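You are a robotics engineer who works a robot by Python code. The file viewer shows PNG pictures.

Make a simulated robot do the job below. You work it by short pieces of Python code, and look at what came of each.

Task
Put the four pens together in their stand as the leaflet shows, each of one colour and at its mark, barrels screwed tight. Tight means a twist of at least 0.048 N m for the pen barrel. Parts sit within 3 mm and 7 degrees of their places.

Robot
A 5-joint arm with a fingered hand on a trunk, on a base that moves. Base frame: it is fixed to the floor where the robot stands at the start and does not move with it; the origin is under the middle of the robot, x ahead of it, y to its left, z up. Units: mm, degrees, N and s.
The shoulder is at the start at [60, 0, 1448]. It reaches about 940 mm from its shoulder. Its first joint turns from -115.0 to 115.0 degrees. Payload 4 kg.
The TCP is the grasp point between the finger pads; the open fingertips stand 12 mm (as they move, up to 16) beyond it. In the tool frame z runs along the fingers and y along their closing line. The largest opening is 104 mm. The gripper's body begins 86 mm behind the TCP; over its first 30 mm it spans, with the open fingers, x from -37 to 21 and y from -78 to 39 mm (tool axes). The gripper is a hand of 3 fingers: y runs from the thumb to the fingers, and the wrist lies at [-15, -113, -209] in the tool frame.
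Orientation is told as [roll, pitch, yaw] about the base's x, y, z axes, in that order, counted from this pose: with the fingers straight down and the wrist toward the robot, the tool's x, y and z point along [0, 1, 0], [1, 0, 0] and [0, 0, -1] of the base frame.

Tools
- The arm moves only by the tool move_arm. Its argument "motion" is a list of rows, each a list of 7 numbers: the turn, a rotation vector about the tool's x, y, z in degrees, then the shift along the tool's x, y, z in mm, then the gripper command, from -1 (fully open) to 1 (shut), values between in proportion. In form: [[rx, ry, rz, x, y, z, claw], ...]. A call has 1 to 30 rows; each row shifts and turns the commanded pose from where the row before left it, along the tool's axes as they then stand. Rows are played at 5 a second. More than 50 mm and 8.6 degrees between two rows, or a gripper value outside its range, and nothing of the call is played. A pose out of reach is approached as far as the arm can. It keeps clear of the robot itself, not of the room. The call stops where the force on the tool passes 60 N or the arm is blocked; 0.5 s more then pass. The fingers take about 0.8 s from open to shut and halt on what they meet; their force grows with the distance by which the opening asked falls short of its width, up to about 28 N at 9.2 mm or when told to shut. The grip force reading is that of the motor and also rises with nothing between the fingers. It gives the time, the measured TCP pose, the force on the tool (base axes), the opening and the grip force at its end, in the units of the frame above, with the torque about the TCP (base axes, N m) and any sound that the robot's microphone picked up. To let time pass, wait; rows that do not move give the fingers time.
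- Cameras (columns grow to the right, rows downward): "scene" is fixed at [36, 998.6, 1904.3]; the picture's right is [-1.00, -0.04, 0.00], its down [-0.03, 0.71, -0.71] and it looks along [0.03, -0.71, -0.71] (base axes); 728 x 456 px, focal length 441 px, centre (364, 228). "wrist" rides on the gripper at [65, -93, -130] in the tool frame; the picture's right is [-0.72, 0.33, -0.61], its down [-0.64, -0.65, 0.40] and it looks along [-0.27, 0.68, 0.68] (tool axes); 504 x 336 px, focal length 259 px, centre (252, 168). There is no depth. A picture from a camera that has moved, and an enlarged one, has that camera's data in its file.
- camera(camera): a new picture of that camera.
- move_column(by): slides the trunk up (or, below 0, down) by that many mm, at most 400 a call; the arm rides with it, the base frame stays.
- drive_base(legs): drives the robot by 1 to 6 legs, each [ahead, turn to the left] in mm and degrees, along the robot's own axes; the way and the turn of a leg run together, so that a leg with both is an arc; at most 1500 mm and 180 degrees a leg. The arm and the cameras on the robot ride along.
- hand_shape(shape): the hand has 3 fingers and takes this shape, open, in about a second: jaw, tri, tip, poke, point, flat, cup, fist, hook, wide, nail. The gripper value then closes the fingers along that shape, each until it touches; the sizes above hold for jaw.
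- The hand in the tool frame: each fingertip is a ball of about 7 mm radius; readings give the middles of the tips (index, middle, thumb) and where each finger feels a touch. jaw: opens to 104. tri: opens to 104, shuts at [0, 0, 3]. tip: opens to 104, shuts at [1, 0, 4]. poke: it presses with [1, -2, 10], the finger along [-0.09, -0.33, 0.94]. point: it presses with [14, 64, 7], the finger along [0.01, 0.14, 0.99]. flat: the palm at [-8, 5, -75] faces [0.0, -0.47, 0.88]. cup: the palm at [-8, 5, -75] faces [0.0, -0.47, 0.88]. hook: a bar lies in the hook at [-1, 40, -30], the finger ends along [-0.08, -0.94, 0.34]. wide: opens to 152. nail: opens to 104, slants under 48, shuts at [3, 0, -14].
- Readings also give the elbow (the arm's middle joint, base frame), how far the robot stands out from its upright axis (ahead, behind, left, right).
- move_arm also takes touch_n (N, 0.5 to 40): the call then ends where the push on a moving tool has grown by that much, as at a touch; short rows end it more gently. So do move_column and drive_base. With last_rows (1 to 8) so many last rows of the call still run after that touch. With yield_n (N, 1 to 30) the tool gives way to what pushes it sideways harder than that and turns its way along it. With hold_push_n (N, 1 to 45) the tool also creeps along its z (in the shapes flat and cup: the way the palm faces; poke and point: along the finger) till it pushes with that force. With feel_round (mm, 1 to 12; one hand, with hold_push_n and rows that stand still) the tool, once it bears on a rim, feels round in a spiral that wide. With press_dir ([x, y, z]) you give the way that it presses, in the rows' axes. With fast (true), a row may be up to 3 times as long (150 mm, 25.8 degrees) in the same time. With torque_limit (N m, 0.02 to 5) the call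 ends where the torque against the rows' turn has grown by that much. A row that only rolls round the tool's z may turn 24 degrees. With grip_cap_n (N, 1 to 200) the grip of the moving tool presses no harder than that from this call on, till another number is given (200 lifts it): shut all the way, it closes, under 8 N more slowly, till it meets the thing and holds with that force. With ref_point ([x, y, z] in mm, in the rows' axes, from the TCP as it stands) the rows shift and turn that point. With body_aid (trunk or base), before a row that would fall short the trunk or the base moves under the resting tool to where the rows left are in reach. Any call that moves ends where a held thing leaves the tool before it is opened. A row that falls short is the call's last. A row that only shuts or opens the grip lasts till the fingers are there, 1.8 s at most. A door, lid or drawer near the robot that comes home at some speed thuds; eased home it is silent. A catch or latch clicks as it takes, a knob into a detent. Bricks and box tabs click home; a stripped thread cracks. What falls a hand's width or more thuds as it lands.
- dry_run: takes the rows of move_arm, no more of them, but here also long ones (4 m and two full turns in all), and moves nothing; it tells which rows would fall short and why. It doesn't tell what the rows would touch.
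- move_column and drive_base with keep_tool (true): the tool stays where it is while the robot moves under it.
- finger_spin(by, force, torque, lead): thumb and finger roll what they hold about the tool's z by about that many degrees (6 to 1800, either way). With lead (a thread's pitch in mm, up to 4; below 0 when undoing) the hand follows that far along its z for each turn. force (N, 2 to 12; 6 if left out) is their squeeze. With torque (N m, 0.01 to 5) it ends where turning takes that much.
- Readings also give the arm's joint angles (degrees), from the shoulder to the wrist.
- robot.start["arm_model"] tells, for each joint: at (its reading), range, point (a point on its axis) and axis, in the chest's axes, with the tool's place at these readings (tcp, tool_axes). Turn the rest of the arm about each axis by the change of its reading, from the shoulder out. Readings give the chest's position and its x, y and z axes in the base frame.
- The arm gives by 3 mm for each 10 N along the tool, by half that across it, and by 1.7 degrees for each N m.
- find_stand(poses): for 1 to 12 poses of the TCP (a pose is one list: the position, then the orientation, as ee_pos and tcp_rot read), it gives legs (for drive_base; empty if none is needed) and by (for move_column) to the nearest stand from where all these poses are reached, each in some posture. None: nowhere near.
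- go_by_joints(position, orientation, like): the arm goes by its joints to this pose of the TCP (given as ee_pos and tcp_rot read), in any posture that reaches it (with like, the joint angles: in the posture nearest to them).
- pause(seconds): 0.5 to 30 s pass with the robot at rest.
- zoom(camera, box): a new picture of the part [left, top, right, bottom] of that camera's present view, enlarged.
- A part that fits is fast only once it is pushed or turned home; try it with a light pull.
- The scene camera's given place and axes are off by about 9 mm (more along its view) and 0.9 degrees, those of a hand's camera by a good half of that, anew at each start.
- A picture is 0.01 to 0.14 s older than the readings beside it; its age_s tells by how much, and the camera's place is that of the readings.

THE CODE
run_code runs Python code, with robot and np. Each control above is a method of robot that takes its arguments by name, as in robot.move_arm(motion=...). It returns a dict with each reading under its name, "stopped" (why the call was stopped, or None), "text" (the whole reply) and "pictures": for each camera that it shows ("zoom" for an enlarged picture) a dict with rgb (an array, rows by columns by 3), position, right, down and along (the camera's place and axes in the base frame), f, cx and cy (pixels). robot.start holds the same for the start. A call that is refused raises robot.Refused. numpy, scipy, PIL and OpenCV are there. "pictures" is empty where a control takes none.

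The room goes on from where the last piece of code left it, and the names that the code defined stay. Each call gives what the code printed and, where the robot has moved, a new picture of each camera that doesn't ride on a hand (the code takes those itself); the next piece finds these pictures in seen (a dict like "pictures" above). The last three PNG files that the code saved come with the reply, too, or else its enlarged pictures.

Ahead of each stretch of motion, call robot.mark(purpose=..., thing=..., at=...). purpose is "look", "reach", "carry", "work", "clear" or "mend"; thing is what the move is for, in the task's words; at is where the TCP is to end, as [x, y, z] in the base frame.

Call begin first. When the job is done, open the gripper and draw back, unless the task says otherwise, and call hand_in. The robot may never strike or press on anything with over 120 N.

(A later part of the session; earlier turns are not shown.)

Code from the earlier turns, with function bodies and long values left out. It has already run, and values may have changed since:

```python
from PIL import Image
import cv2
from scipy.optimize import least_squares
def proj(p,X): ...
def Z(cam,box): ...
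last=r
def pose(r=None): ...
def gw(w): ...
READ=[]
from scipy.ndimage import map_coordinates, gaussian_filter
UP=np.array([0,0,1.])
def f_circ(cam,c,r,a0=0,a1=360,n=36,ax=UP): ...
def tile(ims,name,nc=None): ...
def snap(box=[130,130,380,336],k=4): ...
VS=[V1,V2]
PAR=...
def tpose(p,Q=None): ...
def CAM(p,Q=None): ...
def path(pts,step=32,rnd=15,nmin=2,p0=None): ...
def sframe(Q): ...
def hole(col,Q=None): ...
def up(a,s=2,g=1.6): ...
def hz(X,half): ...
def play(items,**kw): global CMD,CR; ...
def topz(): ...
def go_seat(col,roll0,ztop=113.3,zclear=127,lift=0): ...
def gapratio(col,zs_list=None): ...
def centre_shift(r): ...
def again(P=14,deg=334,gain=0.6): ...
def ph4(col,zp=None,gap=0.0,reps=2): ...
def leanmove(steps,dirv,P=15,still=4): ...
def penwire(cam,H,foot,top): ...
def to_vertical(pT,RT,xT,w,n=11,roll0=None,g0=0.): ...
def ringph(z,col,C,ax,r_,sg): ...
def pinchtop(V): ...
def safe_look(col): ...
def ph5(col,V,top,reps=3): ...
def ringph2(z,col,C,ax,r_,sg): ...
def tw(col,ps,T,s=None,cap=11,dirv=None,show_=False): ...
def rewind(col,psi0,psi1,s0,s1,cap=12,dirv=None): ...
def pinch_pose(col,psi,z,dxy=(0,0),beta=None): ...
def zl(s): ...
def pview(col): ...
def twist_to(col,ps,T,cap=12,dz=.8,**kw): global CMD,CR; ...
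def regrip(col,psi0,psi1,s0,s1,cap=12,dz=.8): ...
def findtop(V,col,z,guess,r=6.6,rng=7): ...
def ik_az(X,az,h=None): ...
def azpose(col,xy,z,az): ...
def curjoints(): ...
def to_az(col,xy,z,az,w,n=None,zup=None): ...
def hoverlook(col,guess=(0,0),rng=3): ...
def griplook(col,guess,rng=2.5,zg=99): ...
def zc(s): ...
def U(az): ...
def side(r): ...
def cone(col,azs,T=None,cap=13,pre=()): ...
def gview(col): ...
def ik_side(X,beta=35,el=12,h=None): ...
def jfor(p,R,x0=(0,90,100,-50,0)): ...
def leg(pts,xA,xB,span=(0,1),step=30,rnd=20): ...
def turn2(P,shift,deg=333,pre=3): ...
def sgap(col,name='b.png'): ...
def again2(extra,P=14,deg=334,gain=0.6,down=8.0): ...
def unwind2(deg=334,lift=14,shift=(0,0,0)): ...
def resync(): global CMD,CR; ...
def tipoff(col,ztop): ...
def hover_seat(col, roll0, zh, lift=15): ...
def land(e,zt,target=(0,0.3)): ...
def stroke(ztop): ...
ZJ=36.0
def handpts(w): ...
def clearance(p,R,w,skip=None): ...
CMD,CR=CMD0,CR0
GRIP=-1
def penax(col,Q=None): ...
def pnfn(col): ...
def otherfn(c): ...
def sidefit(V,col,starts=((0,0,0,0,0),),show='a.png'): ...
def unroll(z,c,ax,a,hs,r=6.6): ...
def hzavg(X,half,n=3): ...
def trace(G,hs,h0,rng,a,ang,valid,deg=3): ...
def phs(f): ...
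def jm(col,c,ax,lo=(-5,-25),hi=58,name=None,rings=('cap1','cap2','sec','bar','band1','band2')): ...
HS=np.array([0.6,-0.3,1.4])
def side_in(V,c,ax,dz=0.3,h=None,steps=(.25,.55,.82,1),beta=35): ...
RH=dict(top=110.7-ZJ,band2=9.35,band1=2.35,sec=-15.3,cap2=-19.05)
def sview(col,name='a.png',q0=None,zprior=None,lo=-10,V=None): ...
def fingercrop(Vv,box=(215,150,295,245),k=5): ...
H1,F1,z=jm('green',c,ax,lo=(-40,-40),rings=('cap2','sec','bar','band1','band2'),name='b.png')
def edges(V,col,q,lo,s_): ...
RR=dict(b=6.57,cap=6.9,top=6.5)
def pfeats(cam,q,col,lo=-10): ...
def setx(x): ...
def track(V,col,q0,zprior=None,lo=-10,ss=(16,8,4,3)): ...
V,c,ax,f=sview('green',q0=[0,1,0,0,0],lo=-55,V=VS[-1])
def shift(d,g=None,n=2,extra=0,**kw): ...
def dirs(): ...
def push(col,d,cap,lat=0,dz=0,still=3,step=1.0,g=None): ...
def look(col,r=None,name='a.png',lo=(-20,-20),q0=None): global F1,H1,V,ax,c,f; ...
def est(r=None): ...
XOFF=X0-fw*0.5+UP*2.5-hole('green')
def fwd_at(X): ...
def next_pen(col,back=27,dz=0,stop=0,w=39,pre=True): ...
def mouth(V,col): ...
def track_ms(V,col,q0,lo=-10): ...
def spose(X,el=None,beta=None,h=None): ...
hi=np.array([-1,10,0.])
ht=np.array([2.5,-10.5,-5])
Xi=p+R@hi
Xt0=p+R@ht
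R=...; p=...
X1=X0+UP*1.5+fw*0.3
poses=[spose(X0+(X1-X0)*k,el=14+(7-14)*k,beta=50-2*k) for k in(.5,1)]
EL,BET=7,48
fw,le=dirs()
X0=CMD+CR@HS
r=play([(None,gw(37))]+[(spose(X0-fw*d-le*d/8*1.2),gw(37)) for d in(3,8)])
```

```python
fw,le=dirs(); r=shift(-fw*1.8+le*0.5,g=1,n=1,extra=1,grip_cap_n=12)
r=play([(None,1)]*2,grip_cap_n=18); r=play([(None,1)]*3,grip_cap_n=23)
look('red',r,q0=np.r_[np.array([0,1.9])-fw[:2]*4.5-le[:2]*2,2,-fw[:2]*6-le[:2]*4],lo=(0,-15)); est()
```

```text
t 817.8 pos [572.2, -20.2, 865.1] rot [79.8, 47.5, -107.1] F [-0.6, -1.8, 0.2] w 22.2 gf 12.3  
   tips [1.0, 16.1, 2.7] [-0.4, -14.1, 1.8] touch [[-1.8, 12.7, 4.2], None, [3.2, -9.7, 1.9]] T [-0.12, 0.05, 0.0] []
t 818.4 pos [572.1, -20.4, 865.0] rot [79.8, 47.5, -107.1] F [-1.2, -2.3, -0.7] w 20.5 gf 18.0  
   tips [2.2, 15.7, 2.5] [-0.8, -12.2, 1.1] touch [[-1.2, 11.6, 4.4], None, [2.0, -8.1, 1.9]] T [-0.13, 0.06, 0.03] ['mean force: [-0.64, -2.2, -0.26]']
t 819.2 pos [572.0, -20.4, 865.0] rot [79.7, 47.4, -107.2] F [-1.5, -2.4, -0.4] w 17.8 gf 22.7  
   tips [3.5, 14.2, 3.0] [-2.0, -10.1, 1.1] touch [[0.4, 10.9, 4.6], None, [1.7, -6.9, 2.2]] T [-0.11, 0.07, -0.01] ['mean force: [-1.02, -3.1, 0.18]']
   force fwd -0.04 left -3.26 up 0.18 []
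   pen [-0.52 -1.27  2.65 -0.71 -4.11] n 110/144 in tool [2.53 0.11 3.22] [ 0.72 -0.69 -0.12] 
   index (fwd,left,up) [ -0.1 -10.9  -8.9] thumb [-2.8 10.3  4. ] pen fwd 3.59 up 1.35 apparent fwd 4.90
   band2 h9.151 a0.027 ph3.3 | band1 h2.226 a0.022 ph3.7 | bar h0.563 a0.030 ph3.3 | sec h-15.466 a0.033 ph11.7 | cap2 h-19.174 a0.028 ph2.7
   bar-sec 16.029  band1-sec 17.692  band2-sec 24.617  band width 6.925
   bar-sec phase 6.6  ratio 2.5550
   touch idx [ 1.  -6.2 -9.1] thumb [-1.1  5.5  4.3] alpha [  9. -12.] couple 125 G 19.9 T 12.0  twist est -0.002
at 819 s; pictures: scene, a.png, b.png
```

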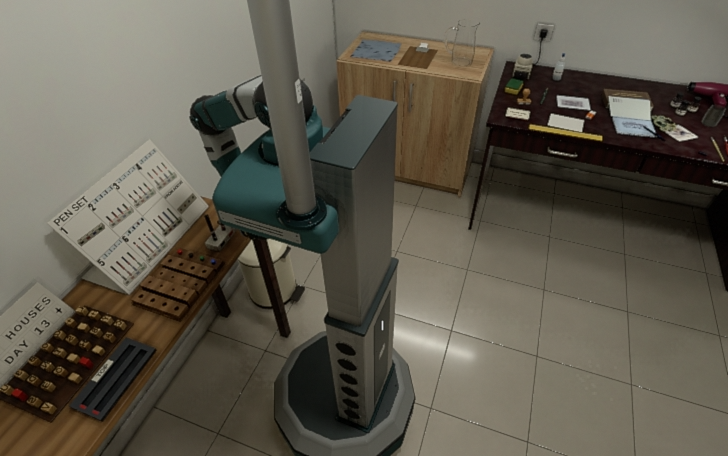

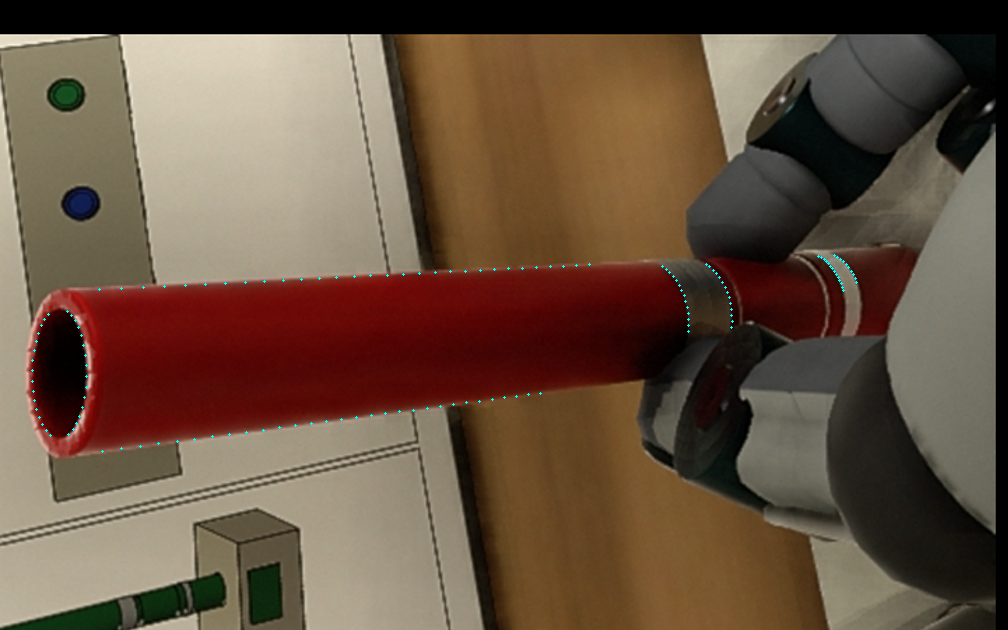

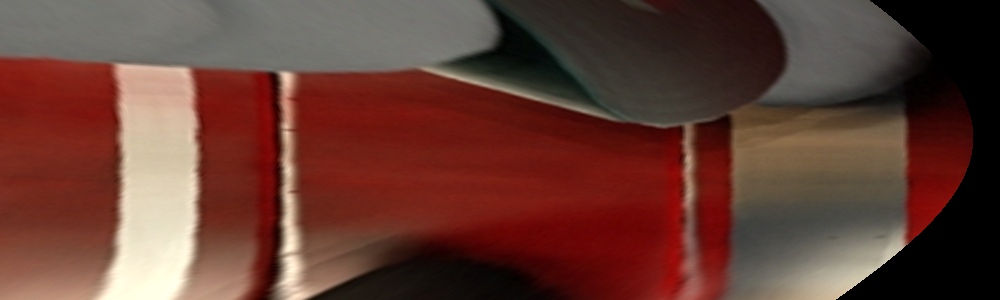

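```python
fw,le=dirs(); X0=CMD+CR@HS
robot.mark(purpose='mend',thing='red pen barrel',at=(CMD+fw*1.7).tolist())
r=play([(None,gw(34)),(spose(X0+fw*1.7+UP*0.8),gw(34)),(None,1)],grip_cap_n=12)
robot.mark(purpose='work',thing='red pen barrel',at=(CMD+fw*5).tolist())
r=play([(None,1)]*2,grip_cap_n=18); r=play([(None,1)]*3,grip_cap_n=23)
look('red',r,q0=np.r_[np.array([0,1.9])-fw[:2]*4.5-le[:2]*2,2,-fw[:2]*6-le[:2]*4],lo=(0,-15)); est()
```

```text
t 825.3 pos [574.0, -21.8, 866.6] rot [80.0, 47.5, -107.0] F [-0.4, -3.1, -1.0] w 20.4 gf 11.8  
   tips [0.9, 14.8, 3.0] [-0.4, -12.9, 1.9] touch [[-1.8, 13.3, 1.5], None, [4.0, -10.3, -1.9]] T [-0.16, 0.05, -0.02] []
t 826.8 pos [574.5, -22.1, 866.5] rot [80.0, 47.5, -107.0] F [0.3, -5.3, -0.4] w 19.0 gf 18.2  
   tips [-0.2, 14.6, 2.9] [0.3, -11.0, 1.4] touch [[-2.1, 13.4, 1.4], None, [2.6, -8.4, -4.2]] T [-0.25, 0.04, 0.0] ['mean force: [0.17, -3.55, 0.05]']
t 827.5 pos [574.4, -22.4, 866.3] rot [80.0, 47.3, -107.0] F [0.5, -5.6, 0.5] w 17.4 gf 23.2  
   tips [-0.4, 13.9, 3.1] [0.3, -11.0, 1.4] touch [[-2.2, 12.9, 0.3], None, [2.6, -8.8, -3.9]] T [-0.26, 0.05, -0.01] ['mean force: [-0.09, -4.69, 0.41]']
   force fwd 1.31 left -4.50 up 0.41 []
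   pen [-5.7  -0.75  1.01 -7.15 -4.69] n 102/144 in tool [-0.9   2.59 -3.9 ] [ 0.73 -0.65 -0.22] 
   index (fwd,left,up) [ 6.8 -7.6 -8.5] thumb [ 5.4 10.6  8.5] pen fwd -3.99 up -1.47 apparent fwd -5.07
   band2 h9.196 a0.032 ph5.9 | band1 h2.186 a0.030 ph5.8 | bar h0.633 a0.039 ph5.0 | sec h-15.394 a0.046 ph14.0 | cap2 h-19.163 a0.035 ph6.2
   bar-sec 16.026  band1-sec 17.580  band2-sec 24.589  band width 7.010
   bar-sec phase 6.0  ratio 2.5079
   touch idx [ 3.6 -6.2 -8.6] thumb [1.  6.5 9.9] alpha [30.  9.] couple 260 G 21.4 T 10.7  twist est 0.041
at 828 s; pictures: scene, a.png, b.png
```

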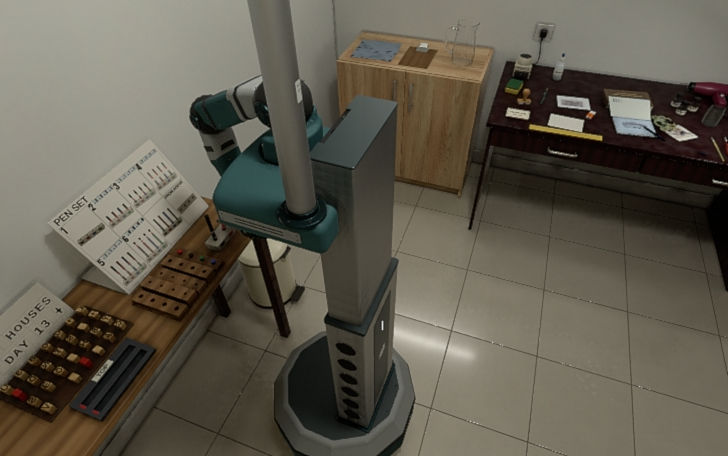

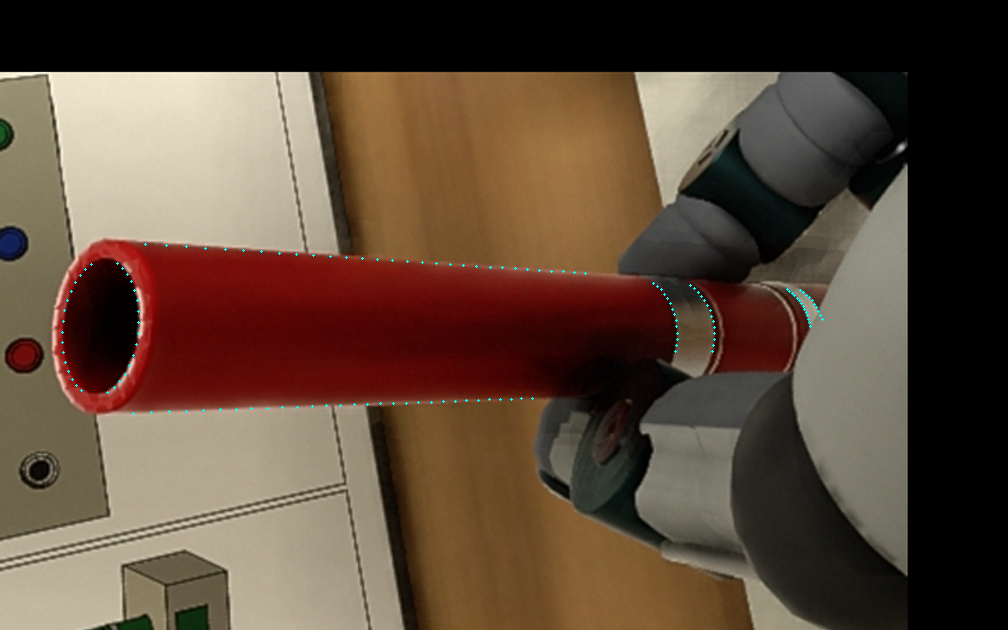

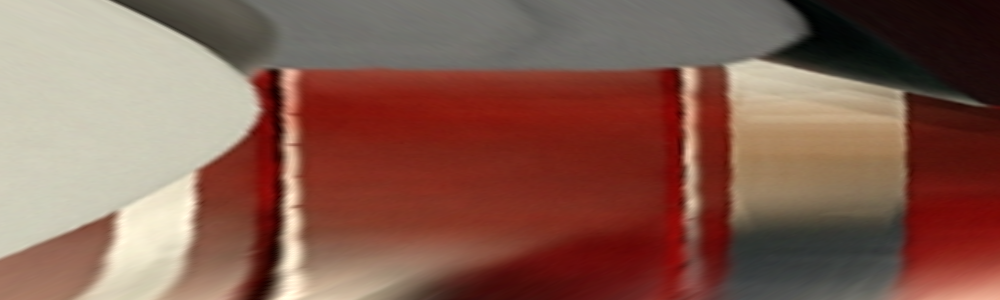

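```python
def sweep(de,dfw,cap,dle=0,db=0,n=None,still=3,hi=None):
    global EL,BET
    hi=np.array(last['touch'][0] or [-1,11,0],float) if hi is None else hi; fw,le=dirs(); Xi=CMD+CR@hi; n=n or max(2,int(np.ceil(abs(de)/3)))
    poses=[spose(Xi+(fw*dfw+le*dle)*k/n,el=EL+de*k/n,beta=BET+db*k/n,h=hi) for k in range(1,n+1)]; EL+=de; BET+=db
    return play([(p,1) for p in poses]+[(None,1)]*still,grip_cap_n=cap)
r=sweep(8,3,26); fw,le=dirs()
look('red',r,q0=PAR['pn']+np.r_[fw[:2]*3,0,fw[:2]*3],lo=(5,-15)); est()
```

```text
t 828.8 pos [576.1, -23.7, 866.2] rot [67.8, 47.1, -114.1] F [-0.6, -4.2, -0.8] w 16.7 gf 26.2  
   tips [0.2, 12.4, 2.9] [-0.9, -9.9, 1.4] touch [[-2.3, 12.5, -0.3], None, [2.5, -9.7, -7.6]] T [-0.35, 0.05, -0.06] ['mean force: [-0.52, -4.0, -0.38]']
   force fwd 1.20 left -3.85 up -0.38 []
   pen [-5.41 -2.33  1.42 -5.57 -4.89] n 115/144 in tool [-1.73  2.58 -5.34] [ 0.68 -0.65 -0.34] 
   index (fwd,left,up) [ 8.2 -6.3 -7.8] thumb [ 6.4 11.   6.4] pen fwd -5.56 up -1.06 apparent fwd -6.15
   band2 h9.120 a0.051 ph7.9 | band1 h2.097 a0.049 ph7.6 | bar h0.673 a0.056 ph7.4 | sec h-15.348 a0.064 ph1.9 | cap2 h-19.486 a0.053 ph8.2
   bar-sec 16.021  band1-sec 17.445  band2-sec 24.468  band width 7.024
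   bar-sec phase 5.5  ratio 2.4837
   touch idx [ 4.3 -5.8 -8.5] thumb [-0.2  6.3 11.6] alpha [36. -1.] couple 337 G 24.0 T 12.2  twist est 0.042
at 829 s; pictures: scene, a.png, b.png
```

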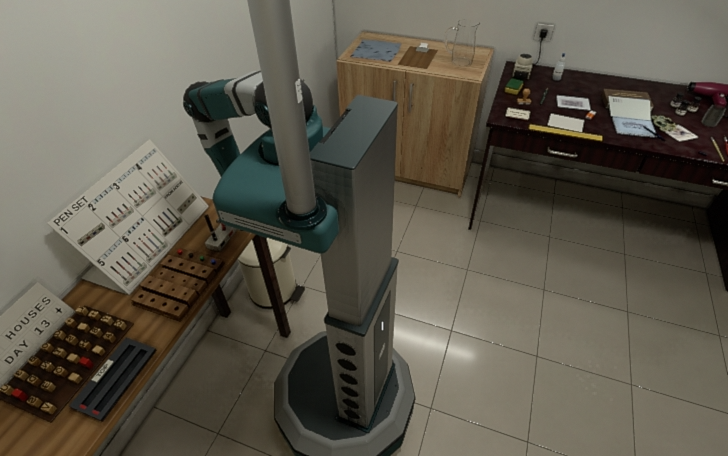

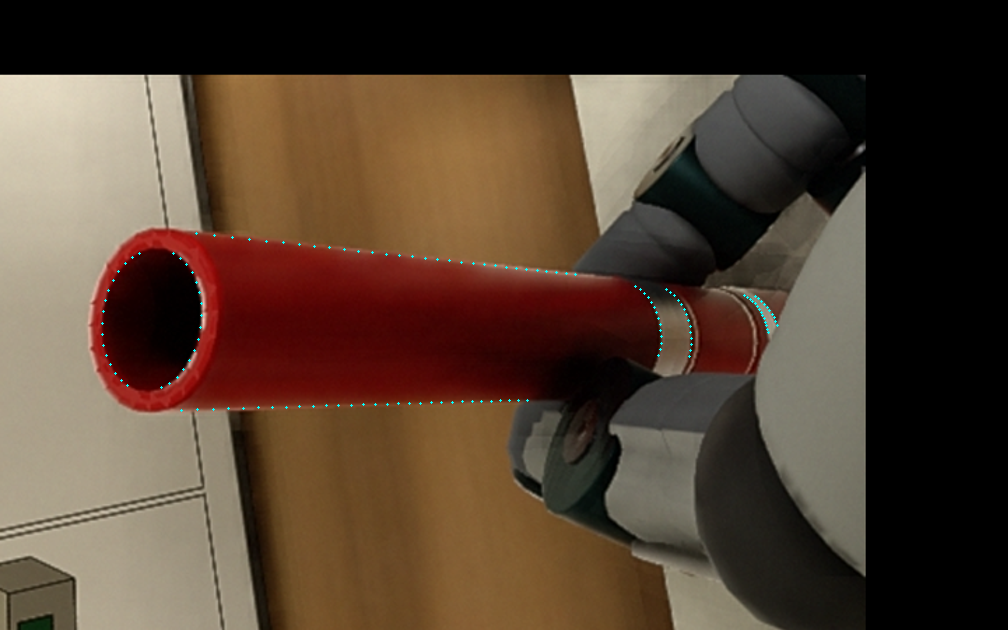

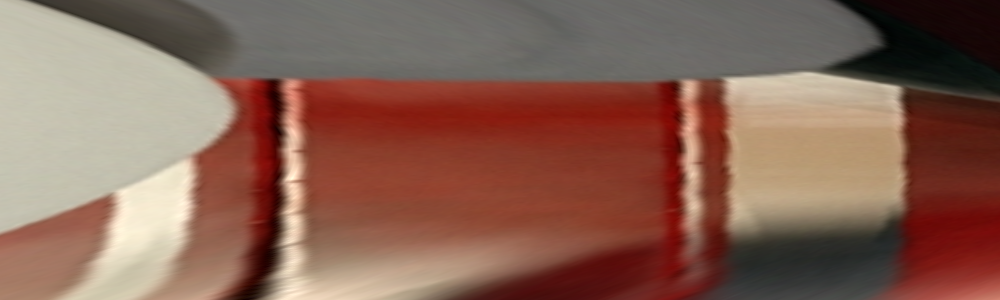

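```python
r=sweep(-6,8,26,dle=-0.5,n=5); fw,le=dirs()
look('red',r,q0=PAR['pn']+np.r_[fw[:2]*6,0,fw[:2]*6],lo=(5,-15)); est()
```

```text
t 830.5 pos [582.0, -25.0, 866.2] rot [76.5, 47.5, -108.7] F [2.3, 4.5, 0.7] w 12.7 gf 25.8  
   tips [2.1, 5.5, 1.5] [0.9, -6.5, -0.5] touch [[0.2, 6.3, -6.4], None, [1.7, -8.3, -10.5]] T [-0.24, 0.1, -0.12] ['mean force: [2.32, 4.19, 0.24]']
   force fwd 0.84 left 4.72 up 0.24 []
   pen [-6.32 -2.13  1.44 -7.07 -5.49] n 99/144 in tool [ -2.47   2.63 -12.95] [ 0.72 -0.64 -0.26] 
   index (fwd,left,up) [15.1 -1.8 -2.3] thumb [12.9  7.7  5.1] pen fwd -13.02 up -0.11 apparent fwd -13.09
   band2 h9.120 a0.033 ph13.8 | band1 h2.112 a0.035 ph13.8 | bar h0.636 a0.045 ph13.7 | sec h-14.836 a0.074 ph9.8 | cap2 h-20.501 a0.072 ph13.1
   bar-sec 15.473  band1-sec 16.948  band2-sec 23.956  band width 7.008
   bar-sec phase 3.9  ratio 2.4184
   touch idx [ 7.1 -3.  -2.1] thumb [3.7 6.4 9.4] alpha [67. 30.] couple 268 G 28.4 T 6.3  twist est 0.135
at 831 s; pictures: scene, a.png, b.png
```

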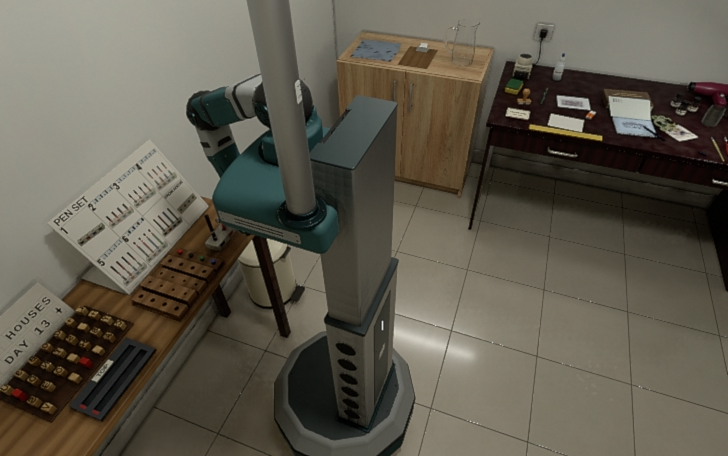

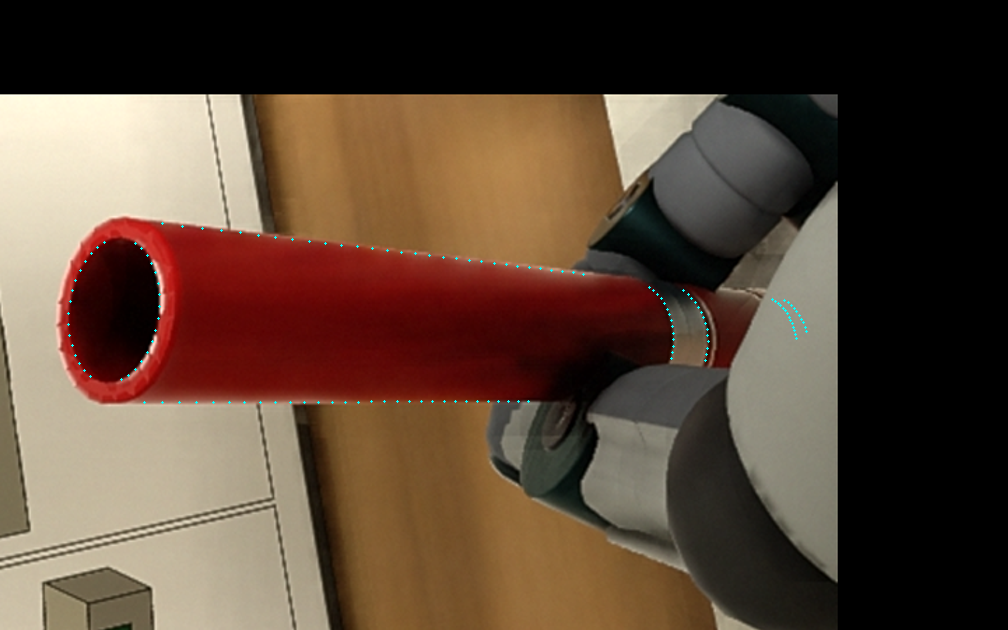

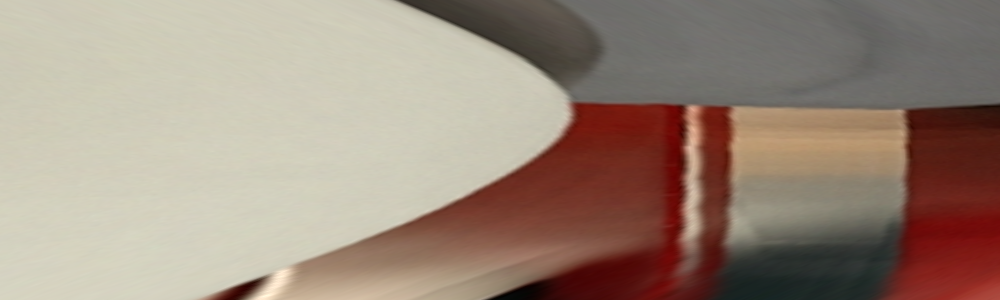

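```python
fw,le=dirs(); X0=CMD+CR@HS; EL=7
r=play([(None,gw(37))]+[(spose(X0-fw*d+le*d/11*.5,el=9-2*d/11),gw(37)) for d in(4,11)])
look('red',r,q0=[0.5,1.9,0,0,0],lo=(-40,-40)); Hr4,Fr4=dict(H1),dict(F1); print(CMD+CR@HS-hole('red'))
```

```text
t 832.7 pos [574.8, -20.5, 866.0] rot [79.4, 47.7, -107.4] F [-0.4, 0.4, 0.3] w 36.5 gf 0.0  
   tips [0.8, 25.5, 3.8] [-0.5, -25.7, 2.8] touch None T [0.01, -0.02, 0.01] []
   force fwd -0.50 left 0.26 up 0.30 []
   pen [0.73 1.36 0.03 0.09 0.  ] n 121/156 in tool [-2.31  0.87  1.7 ] [ 0.66 -0.74 -0.12] 
   index (fwd,left,up) [  2.6 -18.6 -16.4] thumb [ 1.4 16.7 20.7] pen fwd 1.25 up -2.38 apparent fwd -0.89
   band2 h9.225 a0.025 ph13.3 | band1 h2.215 a0.024 ph13.5 | bar h0.583 a0.029 ph12.8 | sec h-15.450 a0.034 ph6.3 | cap2 h-19.175 a0.025 ph5.2
   bar-sec 16.033  band1-sec 17.665  band2-sec 24.676  band width 7.010
   bar-sec phase 6.5  ratio 2.5199
[ 0.04  0.61 40.58]
at 833 s; pictures: scene, a.png, b.png
```

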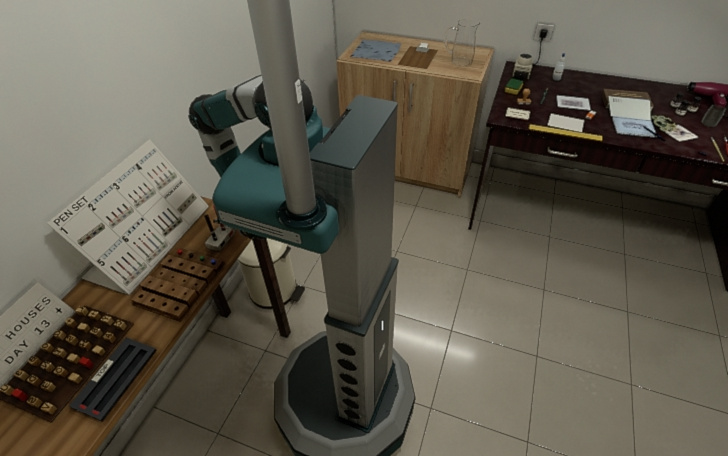

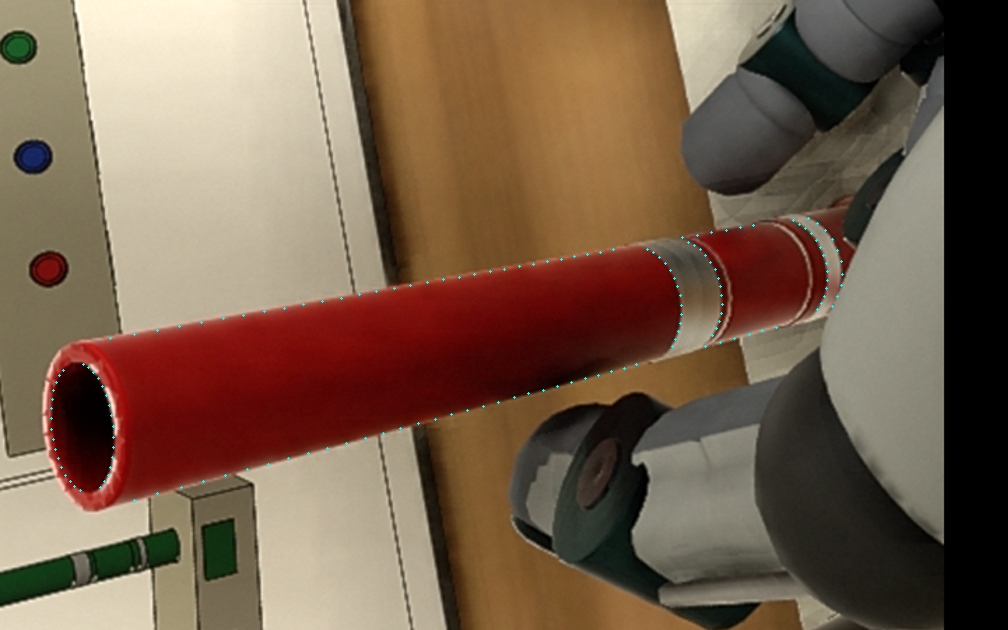

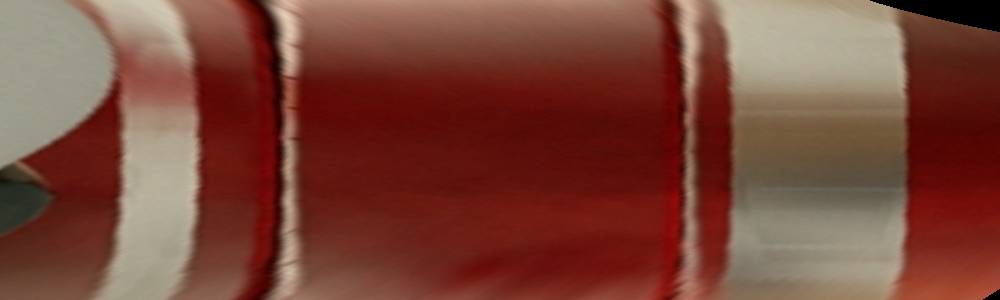

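```python
full=robot.camera(camera='wrist')['pictures']['wrist']; Image.fromarray(np.clip(full['rgb']*1.4,0,255).astype(np.uint8)).resize((1008,672)).save('a.png')
V=snap([100,20,330,336],k=4); V['fns']=[]; PAR['e%d'%V['i']]=np.zeros(6); cam=CAM(V); ims=[]
for c_ in('black','blue','green'):
    try:
        z=hz(hole(c_)+[0.5,1.4,31],17); ims.append(up(z['rgb'],1,1.8))
    except Exception as e: print(c_,e)
tile(ims,'b.png')
```

```text
at 833 s; pictures: a.png, b.png
```

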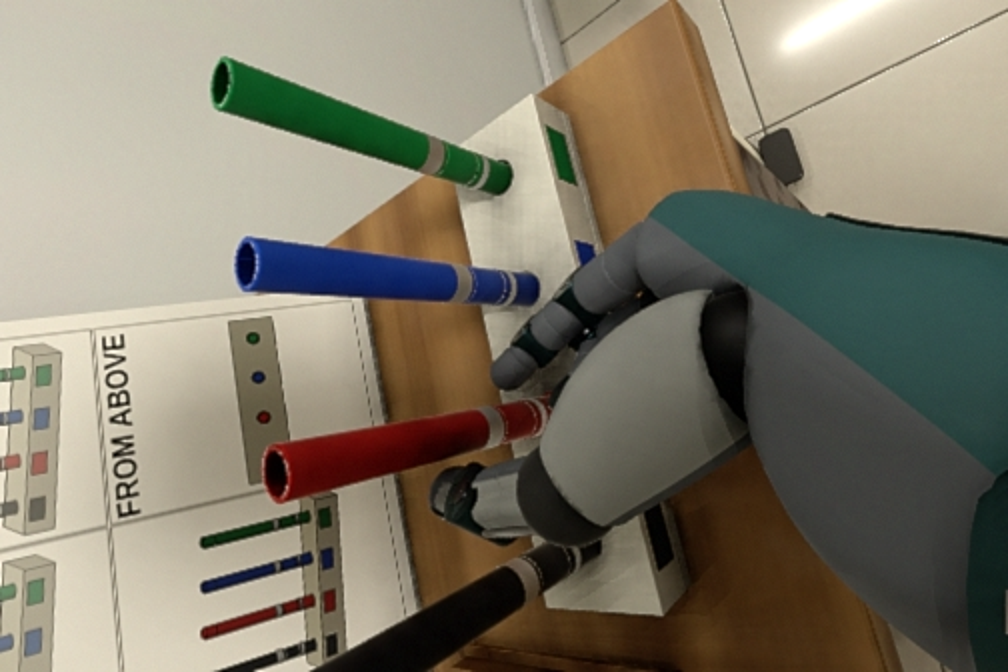

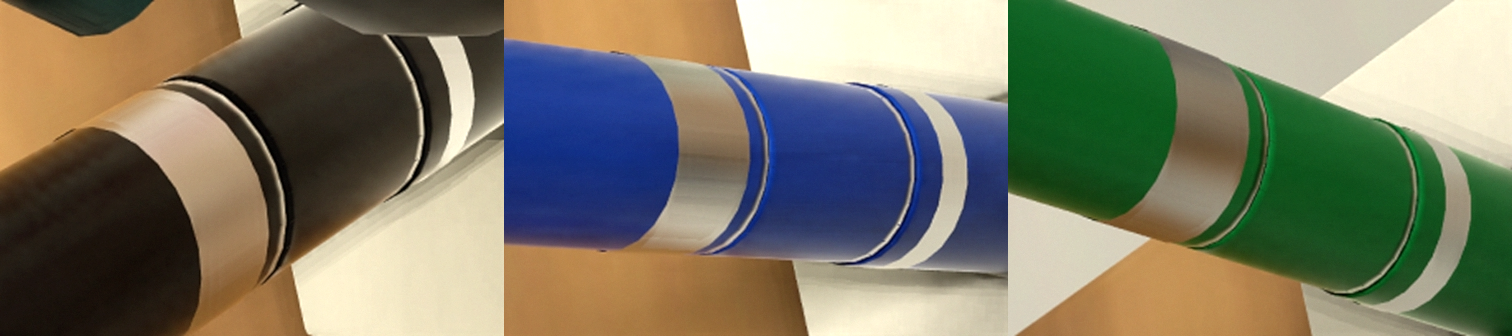

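```python
def fit_upright(col,z,q0=(0.5,1.4,0.1)):
    I=gaussian_filter(np.sqrt(z['rgb'].astype(np.float32)+4),(1,1,0)); ch=1 if col=='red' else 0; q=np.array(q0,float)
    def feats(q):
        c=hole(col)+[q[0],q[1],ZJ+q[2]]; F=[(f_circ(z,c+UP*RH[k],rr,-62,45,16),p) for k,rr,p in(('band2',RR['b'],1),('band1',RR['b'],-1),('cap2',RR['cap'],1),('cap1',RR['cap'],-1))]
        return [np.concatenate([x[0][k] for x in F]) for k in range(3)]+[np.concatenate([np.full(16,x[1]) for x in F])],c
    for s_ in(20,12,6,4):
        (X,n3,tg,pol),c=feats(q); uv=proj(z,X); t2=proj(z,X+tg*.1)-uv; t2/=np.linalg.norm(t2,axis=1)[:,None]; n2=np.c_[-t2[:,1],t2[:,0]]; d=np.arange(-s_,s_+.01,.25); sg=np.sign(((proj(z,X-UP*.1)-uv)*n2).sum(1))*pol
        P=map_coordinates(I[...,ch],[uv[:,1:]+n2[:,1:]*d-.5,uv[:,:1]+n2[:,:1]*d-.5],order=1); g=gaussian_filter(P,(0,5),order=(0,1))*sg[:,None]; j=(g*np.exp(-.5*(d/s_)**2)).argmax(1); e=uv+n2*d[j][:,None]
        q=least_squares(lambda x:np.r_[((proj(z,feats(x)[0][0])-e)*n2).sum(1)/max(.5,s_/6)],np.r_[q[:2],0.1],loss='cauchy',bounds=([-9,-9,0.09],[9,9,0.11])).x
    return q,feats(q)[1]
def joint_of(col,lo=(-50,-50),hi=45):
    z=hzavg(hole(col)+[0.5,1.4,31],17,n=2); q,c=fit_upright(col,z); print(col,np.round(q,2))
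    H,F,_=jm(col,c,UP,lo=lo,hi=hi,z=z,rings=('cap2','sec','bar','band1','band2')); ph=(phs(F['bar'])-phs(F['sec']))%15; g=H['bar']-H['sec']
    print('   gap %.3f (norm %.3f) phase %.1f'%(g,g*7.01/(H['band2']-H['band1']),ph)); return g,ph
for c_ in('black','blue','green','red'): joint_of(c_,lo=(-40,-40))
```

```text
black [0.01 0.83 0.11]
   band2 h9.299 a0.024 ph11.5 | band1 h2.284 a0.025 ph11.4 | bar h0.591 a0.028 ph11.4 | sec h-15.526 a0.029 ph7.9 | cap2 h-18.869 a0.035 ph9.9
   bar-sec 16.118  band1-sec 17.810  band2-sec 24.826  band width 7.016
   gap 16.118 (norm 16.105) phase 3.5
blue [0.66 1.11 0.09]
   band2 h9.281 a0.021 ph6.8 | band1 h2.275 a0.023 ph6.6 | bar h0.594 a0.028 ph7.0 | sec h-15.415 a0.028 ph4.3 | cap2 h-19.065 a0.028 ph5.2
   bar-sec 16.009  band1-sec 17.690  band2-sec 24.696  band width 7.006
   gap 16.009 (norm 16.019) phase 2.7
green [0.87 1.77 0.11]
   band2 h9.305 a0.020 ph9.8 | band1 h2.295 a0.020 ph8.7 | bar h0.568 a0.024 ph9.5 | sec h-15.477 a0.026 ph8.5 | cap2 h-19.032 a0.019 ph3.5
   bar-sec 16.044  band1-sec 17.772  band2-sec 24.781  band width 7.010
   gap 16.044 (norm 16.045) phase 1.0
red [0.64 1.43 0.11]
   band2 h9.298 a0.024 ph13.0 | band1 h2.293 a0.025 ph13.2 | bar h0.636 a0.026 ph12.9 | sec h-15.417 a0.036 ph6.7 | cap2 h-19.116 a0.028 ph5.7
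   bar-sec 16.053  band1-sec 17.710  band2-sec 24.715  band width 7.005
   gap 16.053 (norm 16.066) phase 6.3
at 833 s; pictures: 3233_zoom.png, 3234_zoom.png, 3235_zoom.png
```

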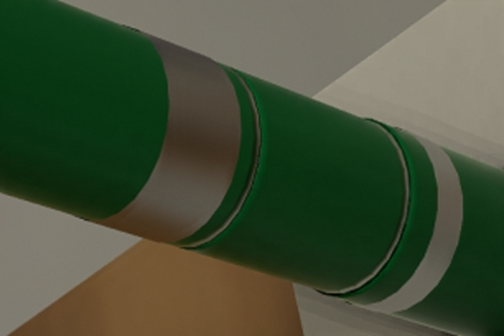

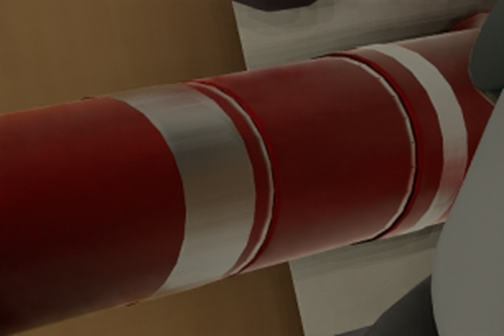

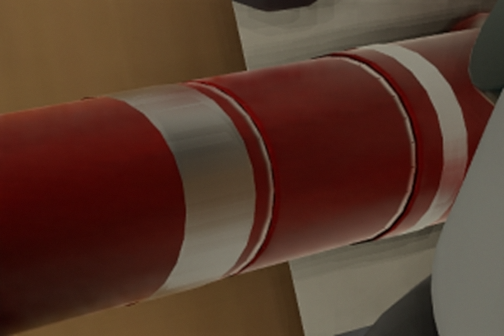

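```python
robot.mark(purpose='reach',thing='black pen barrel',at=spose(hole('black')+XOFF+[0,0,26.5])[0].tolist())
X0=CMD+CR@HS; X1=hole('black')+XOFF+[0.5,-0.5,26.5]; o,n,t=sframe(PAR); n=n*np.sign(n@dirs()[0]); back=26
A=X0-dirs()[0]*back/(dirs()[0]@n)+UP*3; B=X1-fwd_at(X1)*back/(fwd_at(X1)@n)-UP*2
PP,s=path([A,B,X1],step=15,rnd=10,p0=X0); poses=[spose(p) for p in PP]; print([clearance(p,R,37)[0] for p,R in poses])
r=play([(p,gw(37)) for p in poses]+[(None,gw(37))]*4); F0=np.array(r['mean force']); print('baseline',F0)
V=snap([100,100,330,336],k=4); Image.fromarray(np.clip(V['rgb']*1.6,0,255).astype(np.uint8)).save('a.png')
```

```text
[np.float64(4.0), np.float64(8.0), np.float64(12.0), np.float64(9.0), np.float64(11.0), np.float64(14.0), np.float64(8.0), np.float64(4.0), np.float64(4.0)]
t 835.4 pos [588.2, 27.6, 891.0] rot [79.3, 48.0, -100.7] F [-0.5, 0.6, 0.8] w 36.5 gf 0.1  
   tips [0.8, 25.5, 3.8] [-0.5, -25.7, 2.8] touch None T [0.03, -0.03, 0.01] ['mean force: [0.09, 0.07, 0.3]']
baseline [0.09 0.07 0.3 ]
at 835 s; pictures: scene, a.png
```

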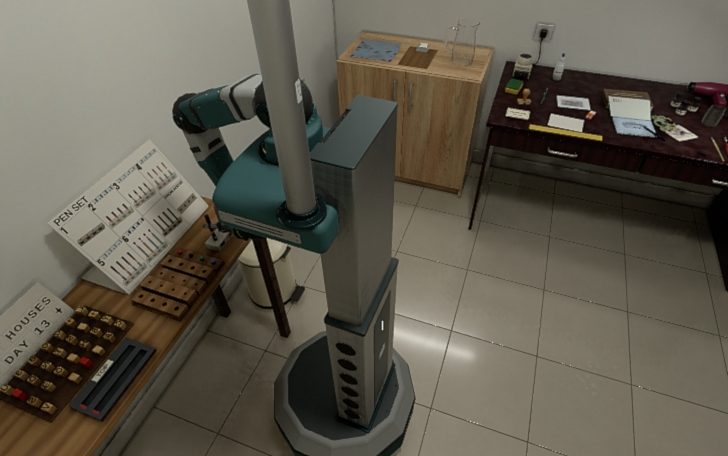

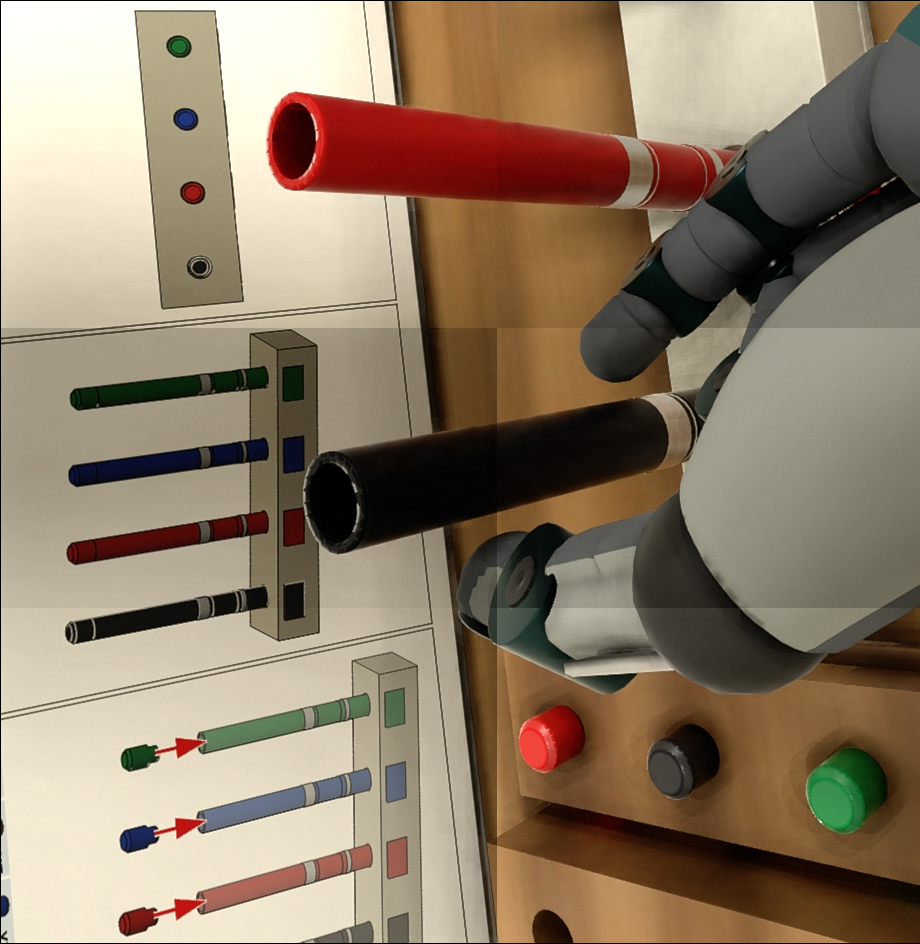

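```python
def mouth(V,col):
    I=gaussian_filter(V['rgb'].astype(np.float32).max(2),9); cam=CAM(V); q=PAR['pn']; c0,ax0=penax(col); u=proj(cam,c0+ax0*RH['top']); yy,xx=np.mgrid[:I.shape[0],:I.shape[1]]
    I=I+(np.hypot(xx-u[0],yy-u[1])>110)*999; j=np.unravel_index(I.argmin(),I.shape); return np.array([j[1],j[0]],float)
PL=[]
def padlook(col,q0,r=None,k=0):
    global V,c,ax,f
    r=r or last; zz=Z('wrist',[240,176,300,216]); z4=Z('wrist',[112,150,292,270]); V=dict(z4); V.update(tcp=pose(),cam='wrist',ft=np.array(last['fingertips']),cmd=CMD.copy(),i=len(VS),read=len(READ)-1,fns=[]); VS.append(V); PAR['e%d'%V['i']]=np.zeros(6)
    kk=4*258.6/V['f']; V['rgb']=cv2.resize(V['rgb'],None,fx=kk,fy=kk,interpolation=cv2.INTER_CUBIC); V['f']*=kk; V['cx']*=kk; V['cy']*=kk; PAR['pn']=np.array(q0,float)
    V,c,ax,f=sview(col,'a.png',V=V,q0=q0,lo=-25); z=dict(CAM(V)); z.update(f=zz['f'],cx=zz['cx'],cy=zz['cy'],rgb=zz['rgb'])
    H,Fq,_=jm(col,c,ax,lo=(-40,-40),hi=40,rings=('band1','band2'),name='b.png',z=z)
    t,R=tpose(V); l=np.cross(ax,f); F=-(np.array(r.get('mean force',r['contact_force']))-F0*0.5); out=[]
    for nm,P in(('ball',r['fingertips'][k]),('touch',(r.get('touch') or [None]*3)[k])):
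        if P is None: continue
        d=t+R@np.array(P)-c; d-=ax*(d@ax); n_=d/np.linalg.norm(d); tg=np.cross(ax,n_)
        print('   by %s: alpha %.1f dist %.1f normal %.2f tangential(ccw) %.2f axial %.2f  twist(cw) %.4f'%(nm,np.degrees(np.arctan2(d@f,abs(d@l))),np.linalg.norm(d),-F@n_,F@tg,F@ax,-F@tg*6.5e-3))
    print('   force on pen fwd %.2f left %.2f'%(F@f,F@l)); PL.append((r,V,c,ax,f,Fq))
padlook('black',[0,1,0.1,0,0])
```

```text
pen [-0.71  1.71 -0.15  0.14 -0.09] n 100/144 in tool [-18.14  19.92   5.58] [ 0.66 -0.74 -0.12] 
   index (fwd,left,up) [  1.7 -17.8   8.6] thumb [ 0.4 17.4 45.8] pen fwd 2.22 up -27.42 apparent fwd -18.70
   band2 h9.211 a0.033 ph10.4 | band1 h2.196 a0.029 ph10.4
   by ball: alpha 5.3 dist 17.9 normal -0.04 tangential(ccw) -0.04 axial -0.15  twist(cw) 0.0003
   force on pen fwd -0.04 left -0.04
at 835 s; pictures: a.png, b.png
```

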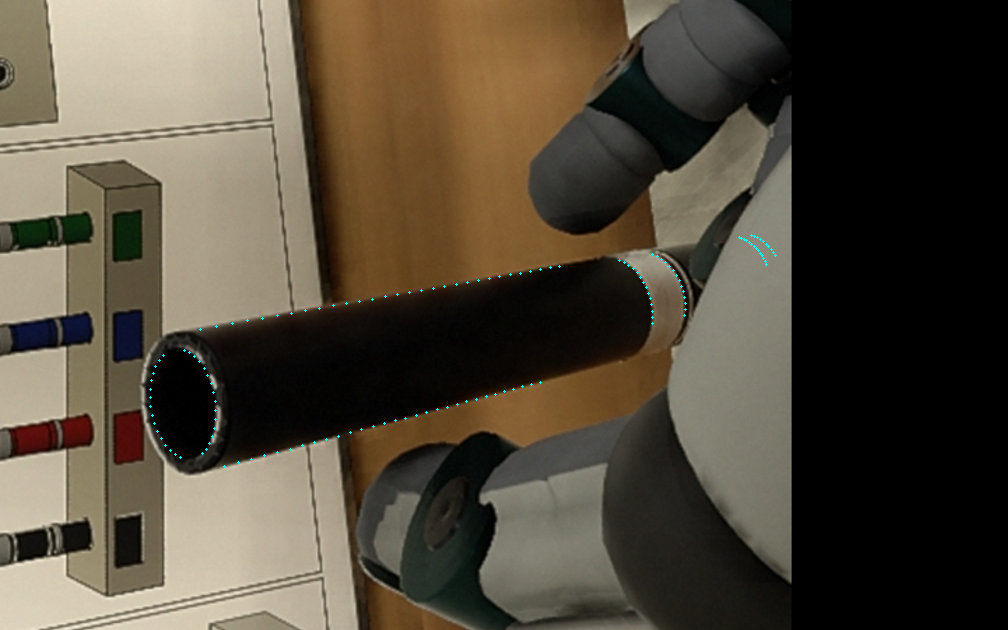

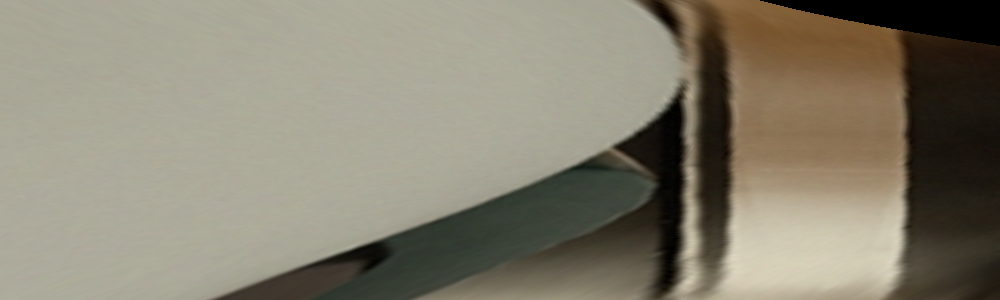

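```python
robot.mark(purpose='work',thing='black pen barrel',at=(CMD+dirs()[1]*15-dirs()[0]*8).tolist())
fw,le=dirs(); r=shift(le*15+fw*1.5-UP*1.2,n=5,extra=5,grip_cap_n=26)
padlook('black',np.r_[np.array([-0.7,1.7])+le[:2]*6,0.3,le[:2]*7])
```

```text
t 837.8 pos [592.1, 41.2, 890.2] rot [79.5, 48.0, -98.7] F [-0.5, -3.8, 0.7] w 37.6 gf 0.2  
   tips [0.8, 25.5, 3.8] [-0.5, -25.7, 2.8] touch [[-4.2, 24.2, 2.3], None, None] T [-0.1, 0.07, 0.01] ['mean force: [-0.41, -2.8, 0.69]']
   pen [-0.07  8.82  1.41  0.46  8.51] n 112/144 in tool [-12.46  23.42   1.27] [ 0.54 -0.83 -0.12] 
   index (fwd,left,up) [  5.2 -11.5   5.2] thumb [ 4.  17.7 47.2] pen fwd -1.33 up -26.40 apparent fwd -20.51
   band2 h9.214 a0.033 ph4.0 | band1 h2.209 a0.033 ph4.0
   by ball: alpha 24.4 dist 12.6 normal 2.68 tangential(ccw) 1.16 axial -0.11  twist(cw) -0.0076
   by touch: alpha 21.2 dist 7.5 normal 2.74 tangential(ccw) 1.02 axial -0.11  twist(cw) -0.0066
   force on pen fwd -0.04 left 2.92
at 838 s; pictures: scene, a.png, b.png
```

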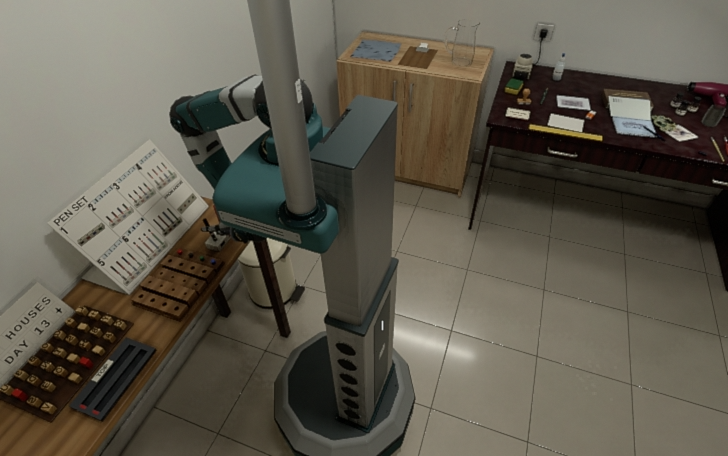

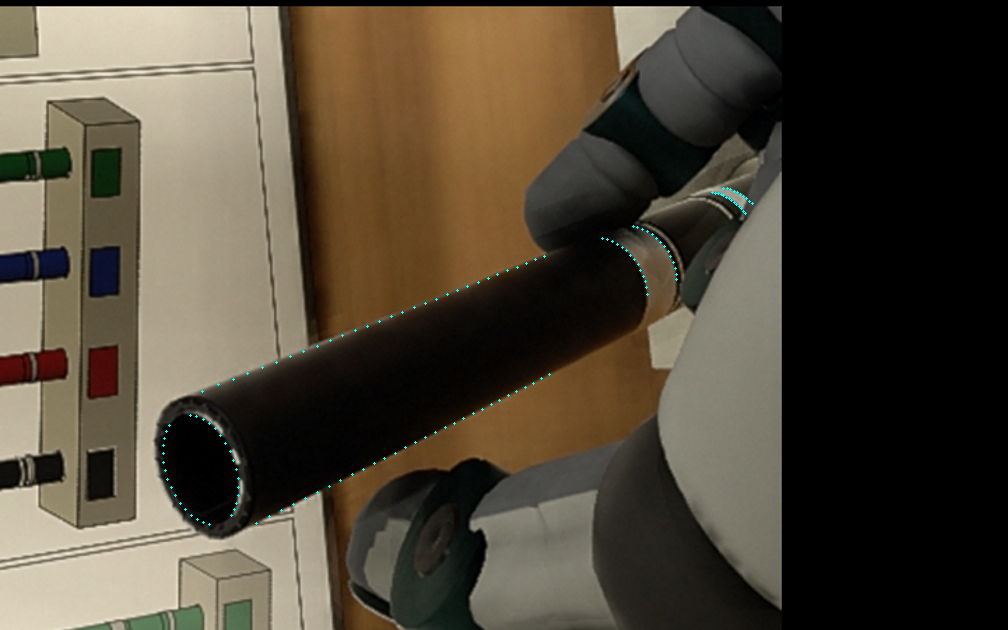

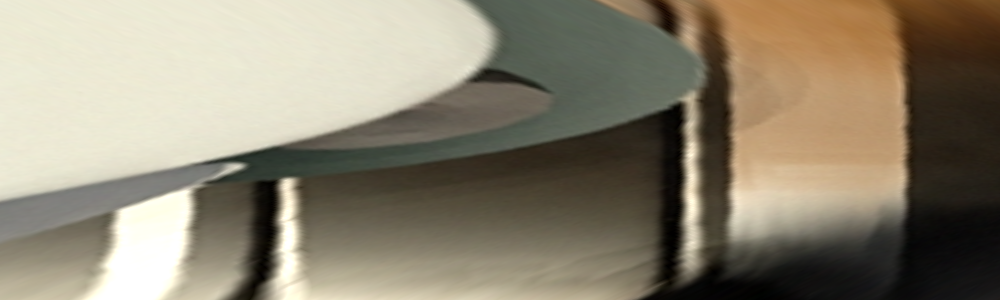

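```python
fw,le=dirs(); X0=CMD+CR@HS
pts=[X0+le*1.7+UP*.8-fw*.5,X0+le*3+UP*1.3-fw*1.5]+[X0+le*3+UP*1.3-fw*d for d in(3,4.5,6)]
r=play([(spose(p),GRIP) for p in pts]+[(None,GRIP)]*5)
padlook('black',PAR['pn']+np.r_[le[:2]*2-fw[:2]*3.5,0.5,le[:2]*2.5-fw[:2]*4])
```

```text
t 839.9 pos [588.8, 43.4, 889.9] rot [79.6, 47.5, -98.3] F [1.0, -6.2, 1.2] w 36.4 gf 0.1  
   tips [1.5, 25.7, 3.9] [-0.5, -25.7, 2.8] touch [[-3.9, 24.0, 2.8], None, None] T [-0.13, -0.04, 0.03] ['mean force: [0.29, -6.75, 1.81]']
   pen [-3.6   9.97  0.63 -4.39 11.89] n 108/144 in tool [-11.81  24.17   2.2 ] [ 0.49 -0.85 -0.2 ] 
   index (fwd,left,up) [  6.5 -10.8   4.9] thumb [ 4.7 17.7 47.7] pen fwd -2.31 up -26.74 apparent fwd -17.84
   band2 h9.172 a0.036 ph3.8 | band1 h2.157 a0.041 ph4.1
   by ball: alpha 31.1 dist 12.6 normal 6.85 tangential(ccw) 1.35 axial -0.23  twist(cw) -0.0088
   by touch: alpha 30.3 dist 6.9 normal 6.87 tangential(ccw) 1.25 axial -0.23  twist(cw) -0.0082
   force on pen fwd -2.38 left 6.57
at 840 s; pictures: scene, a.png, b.png
```

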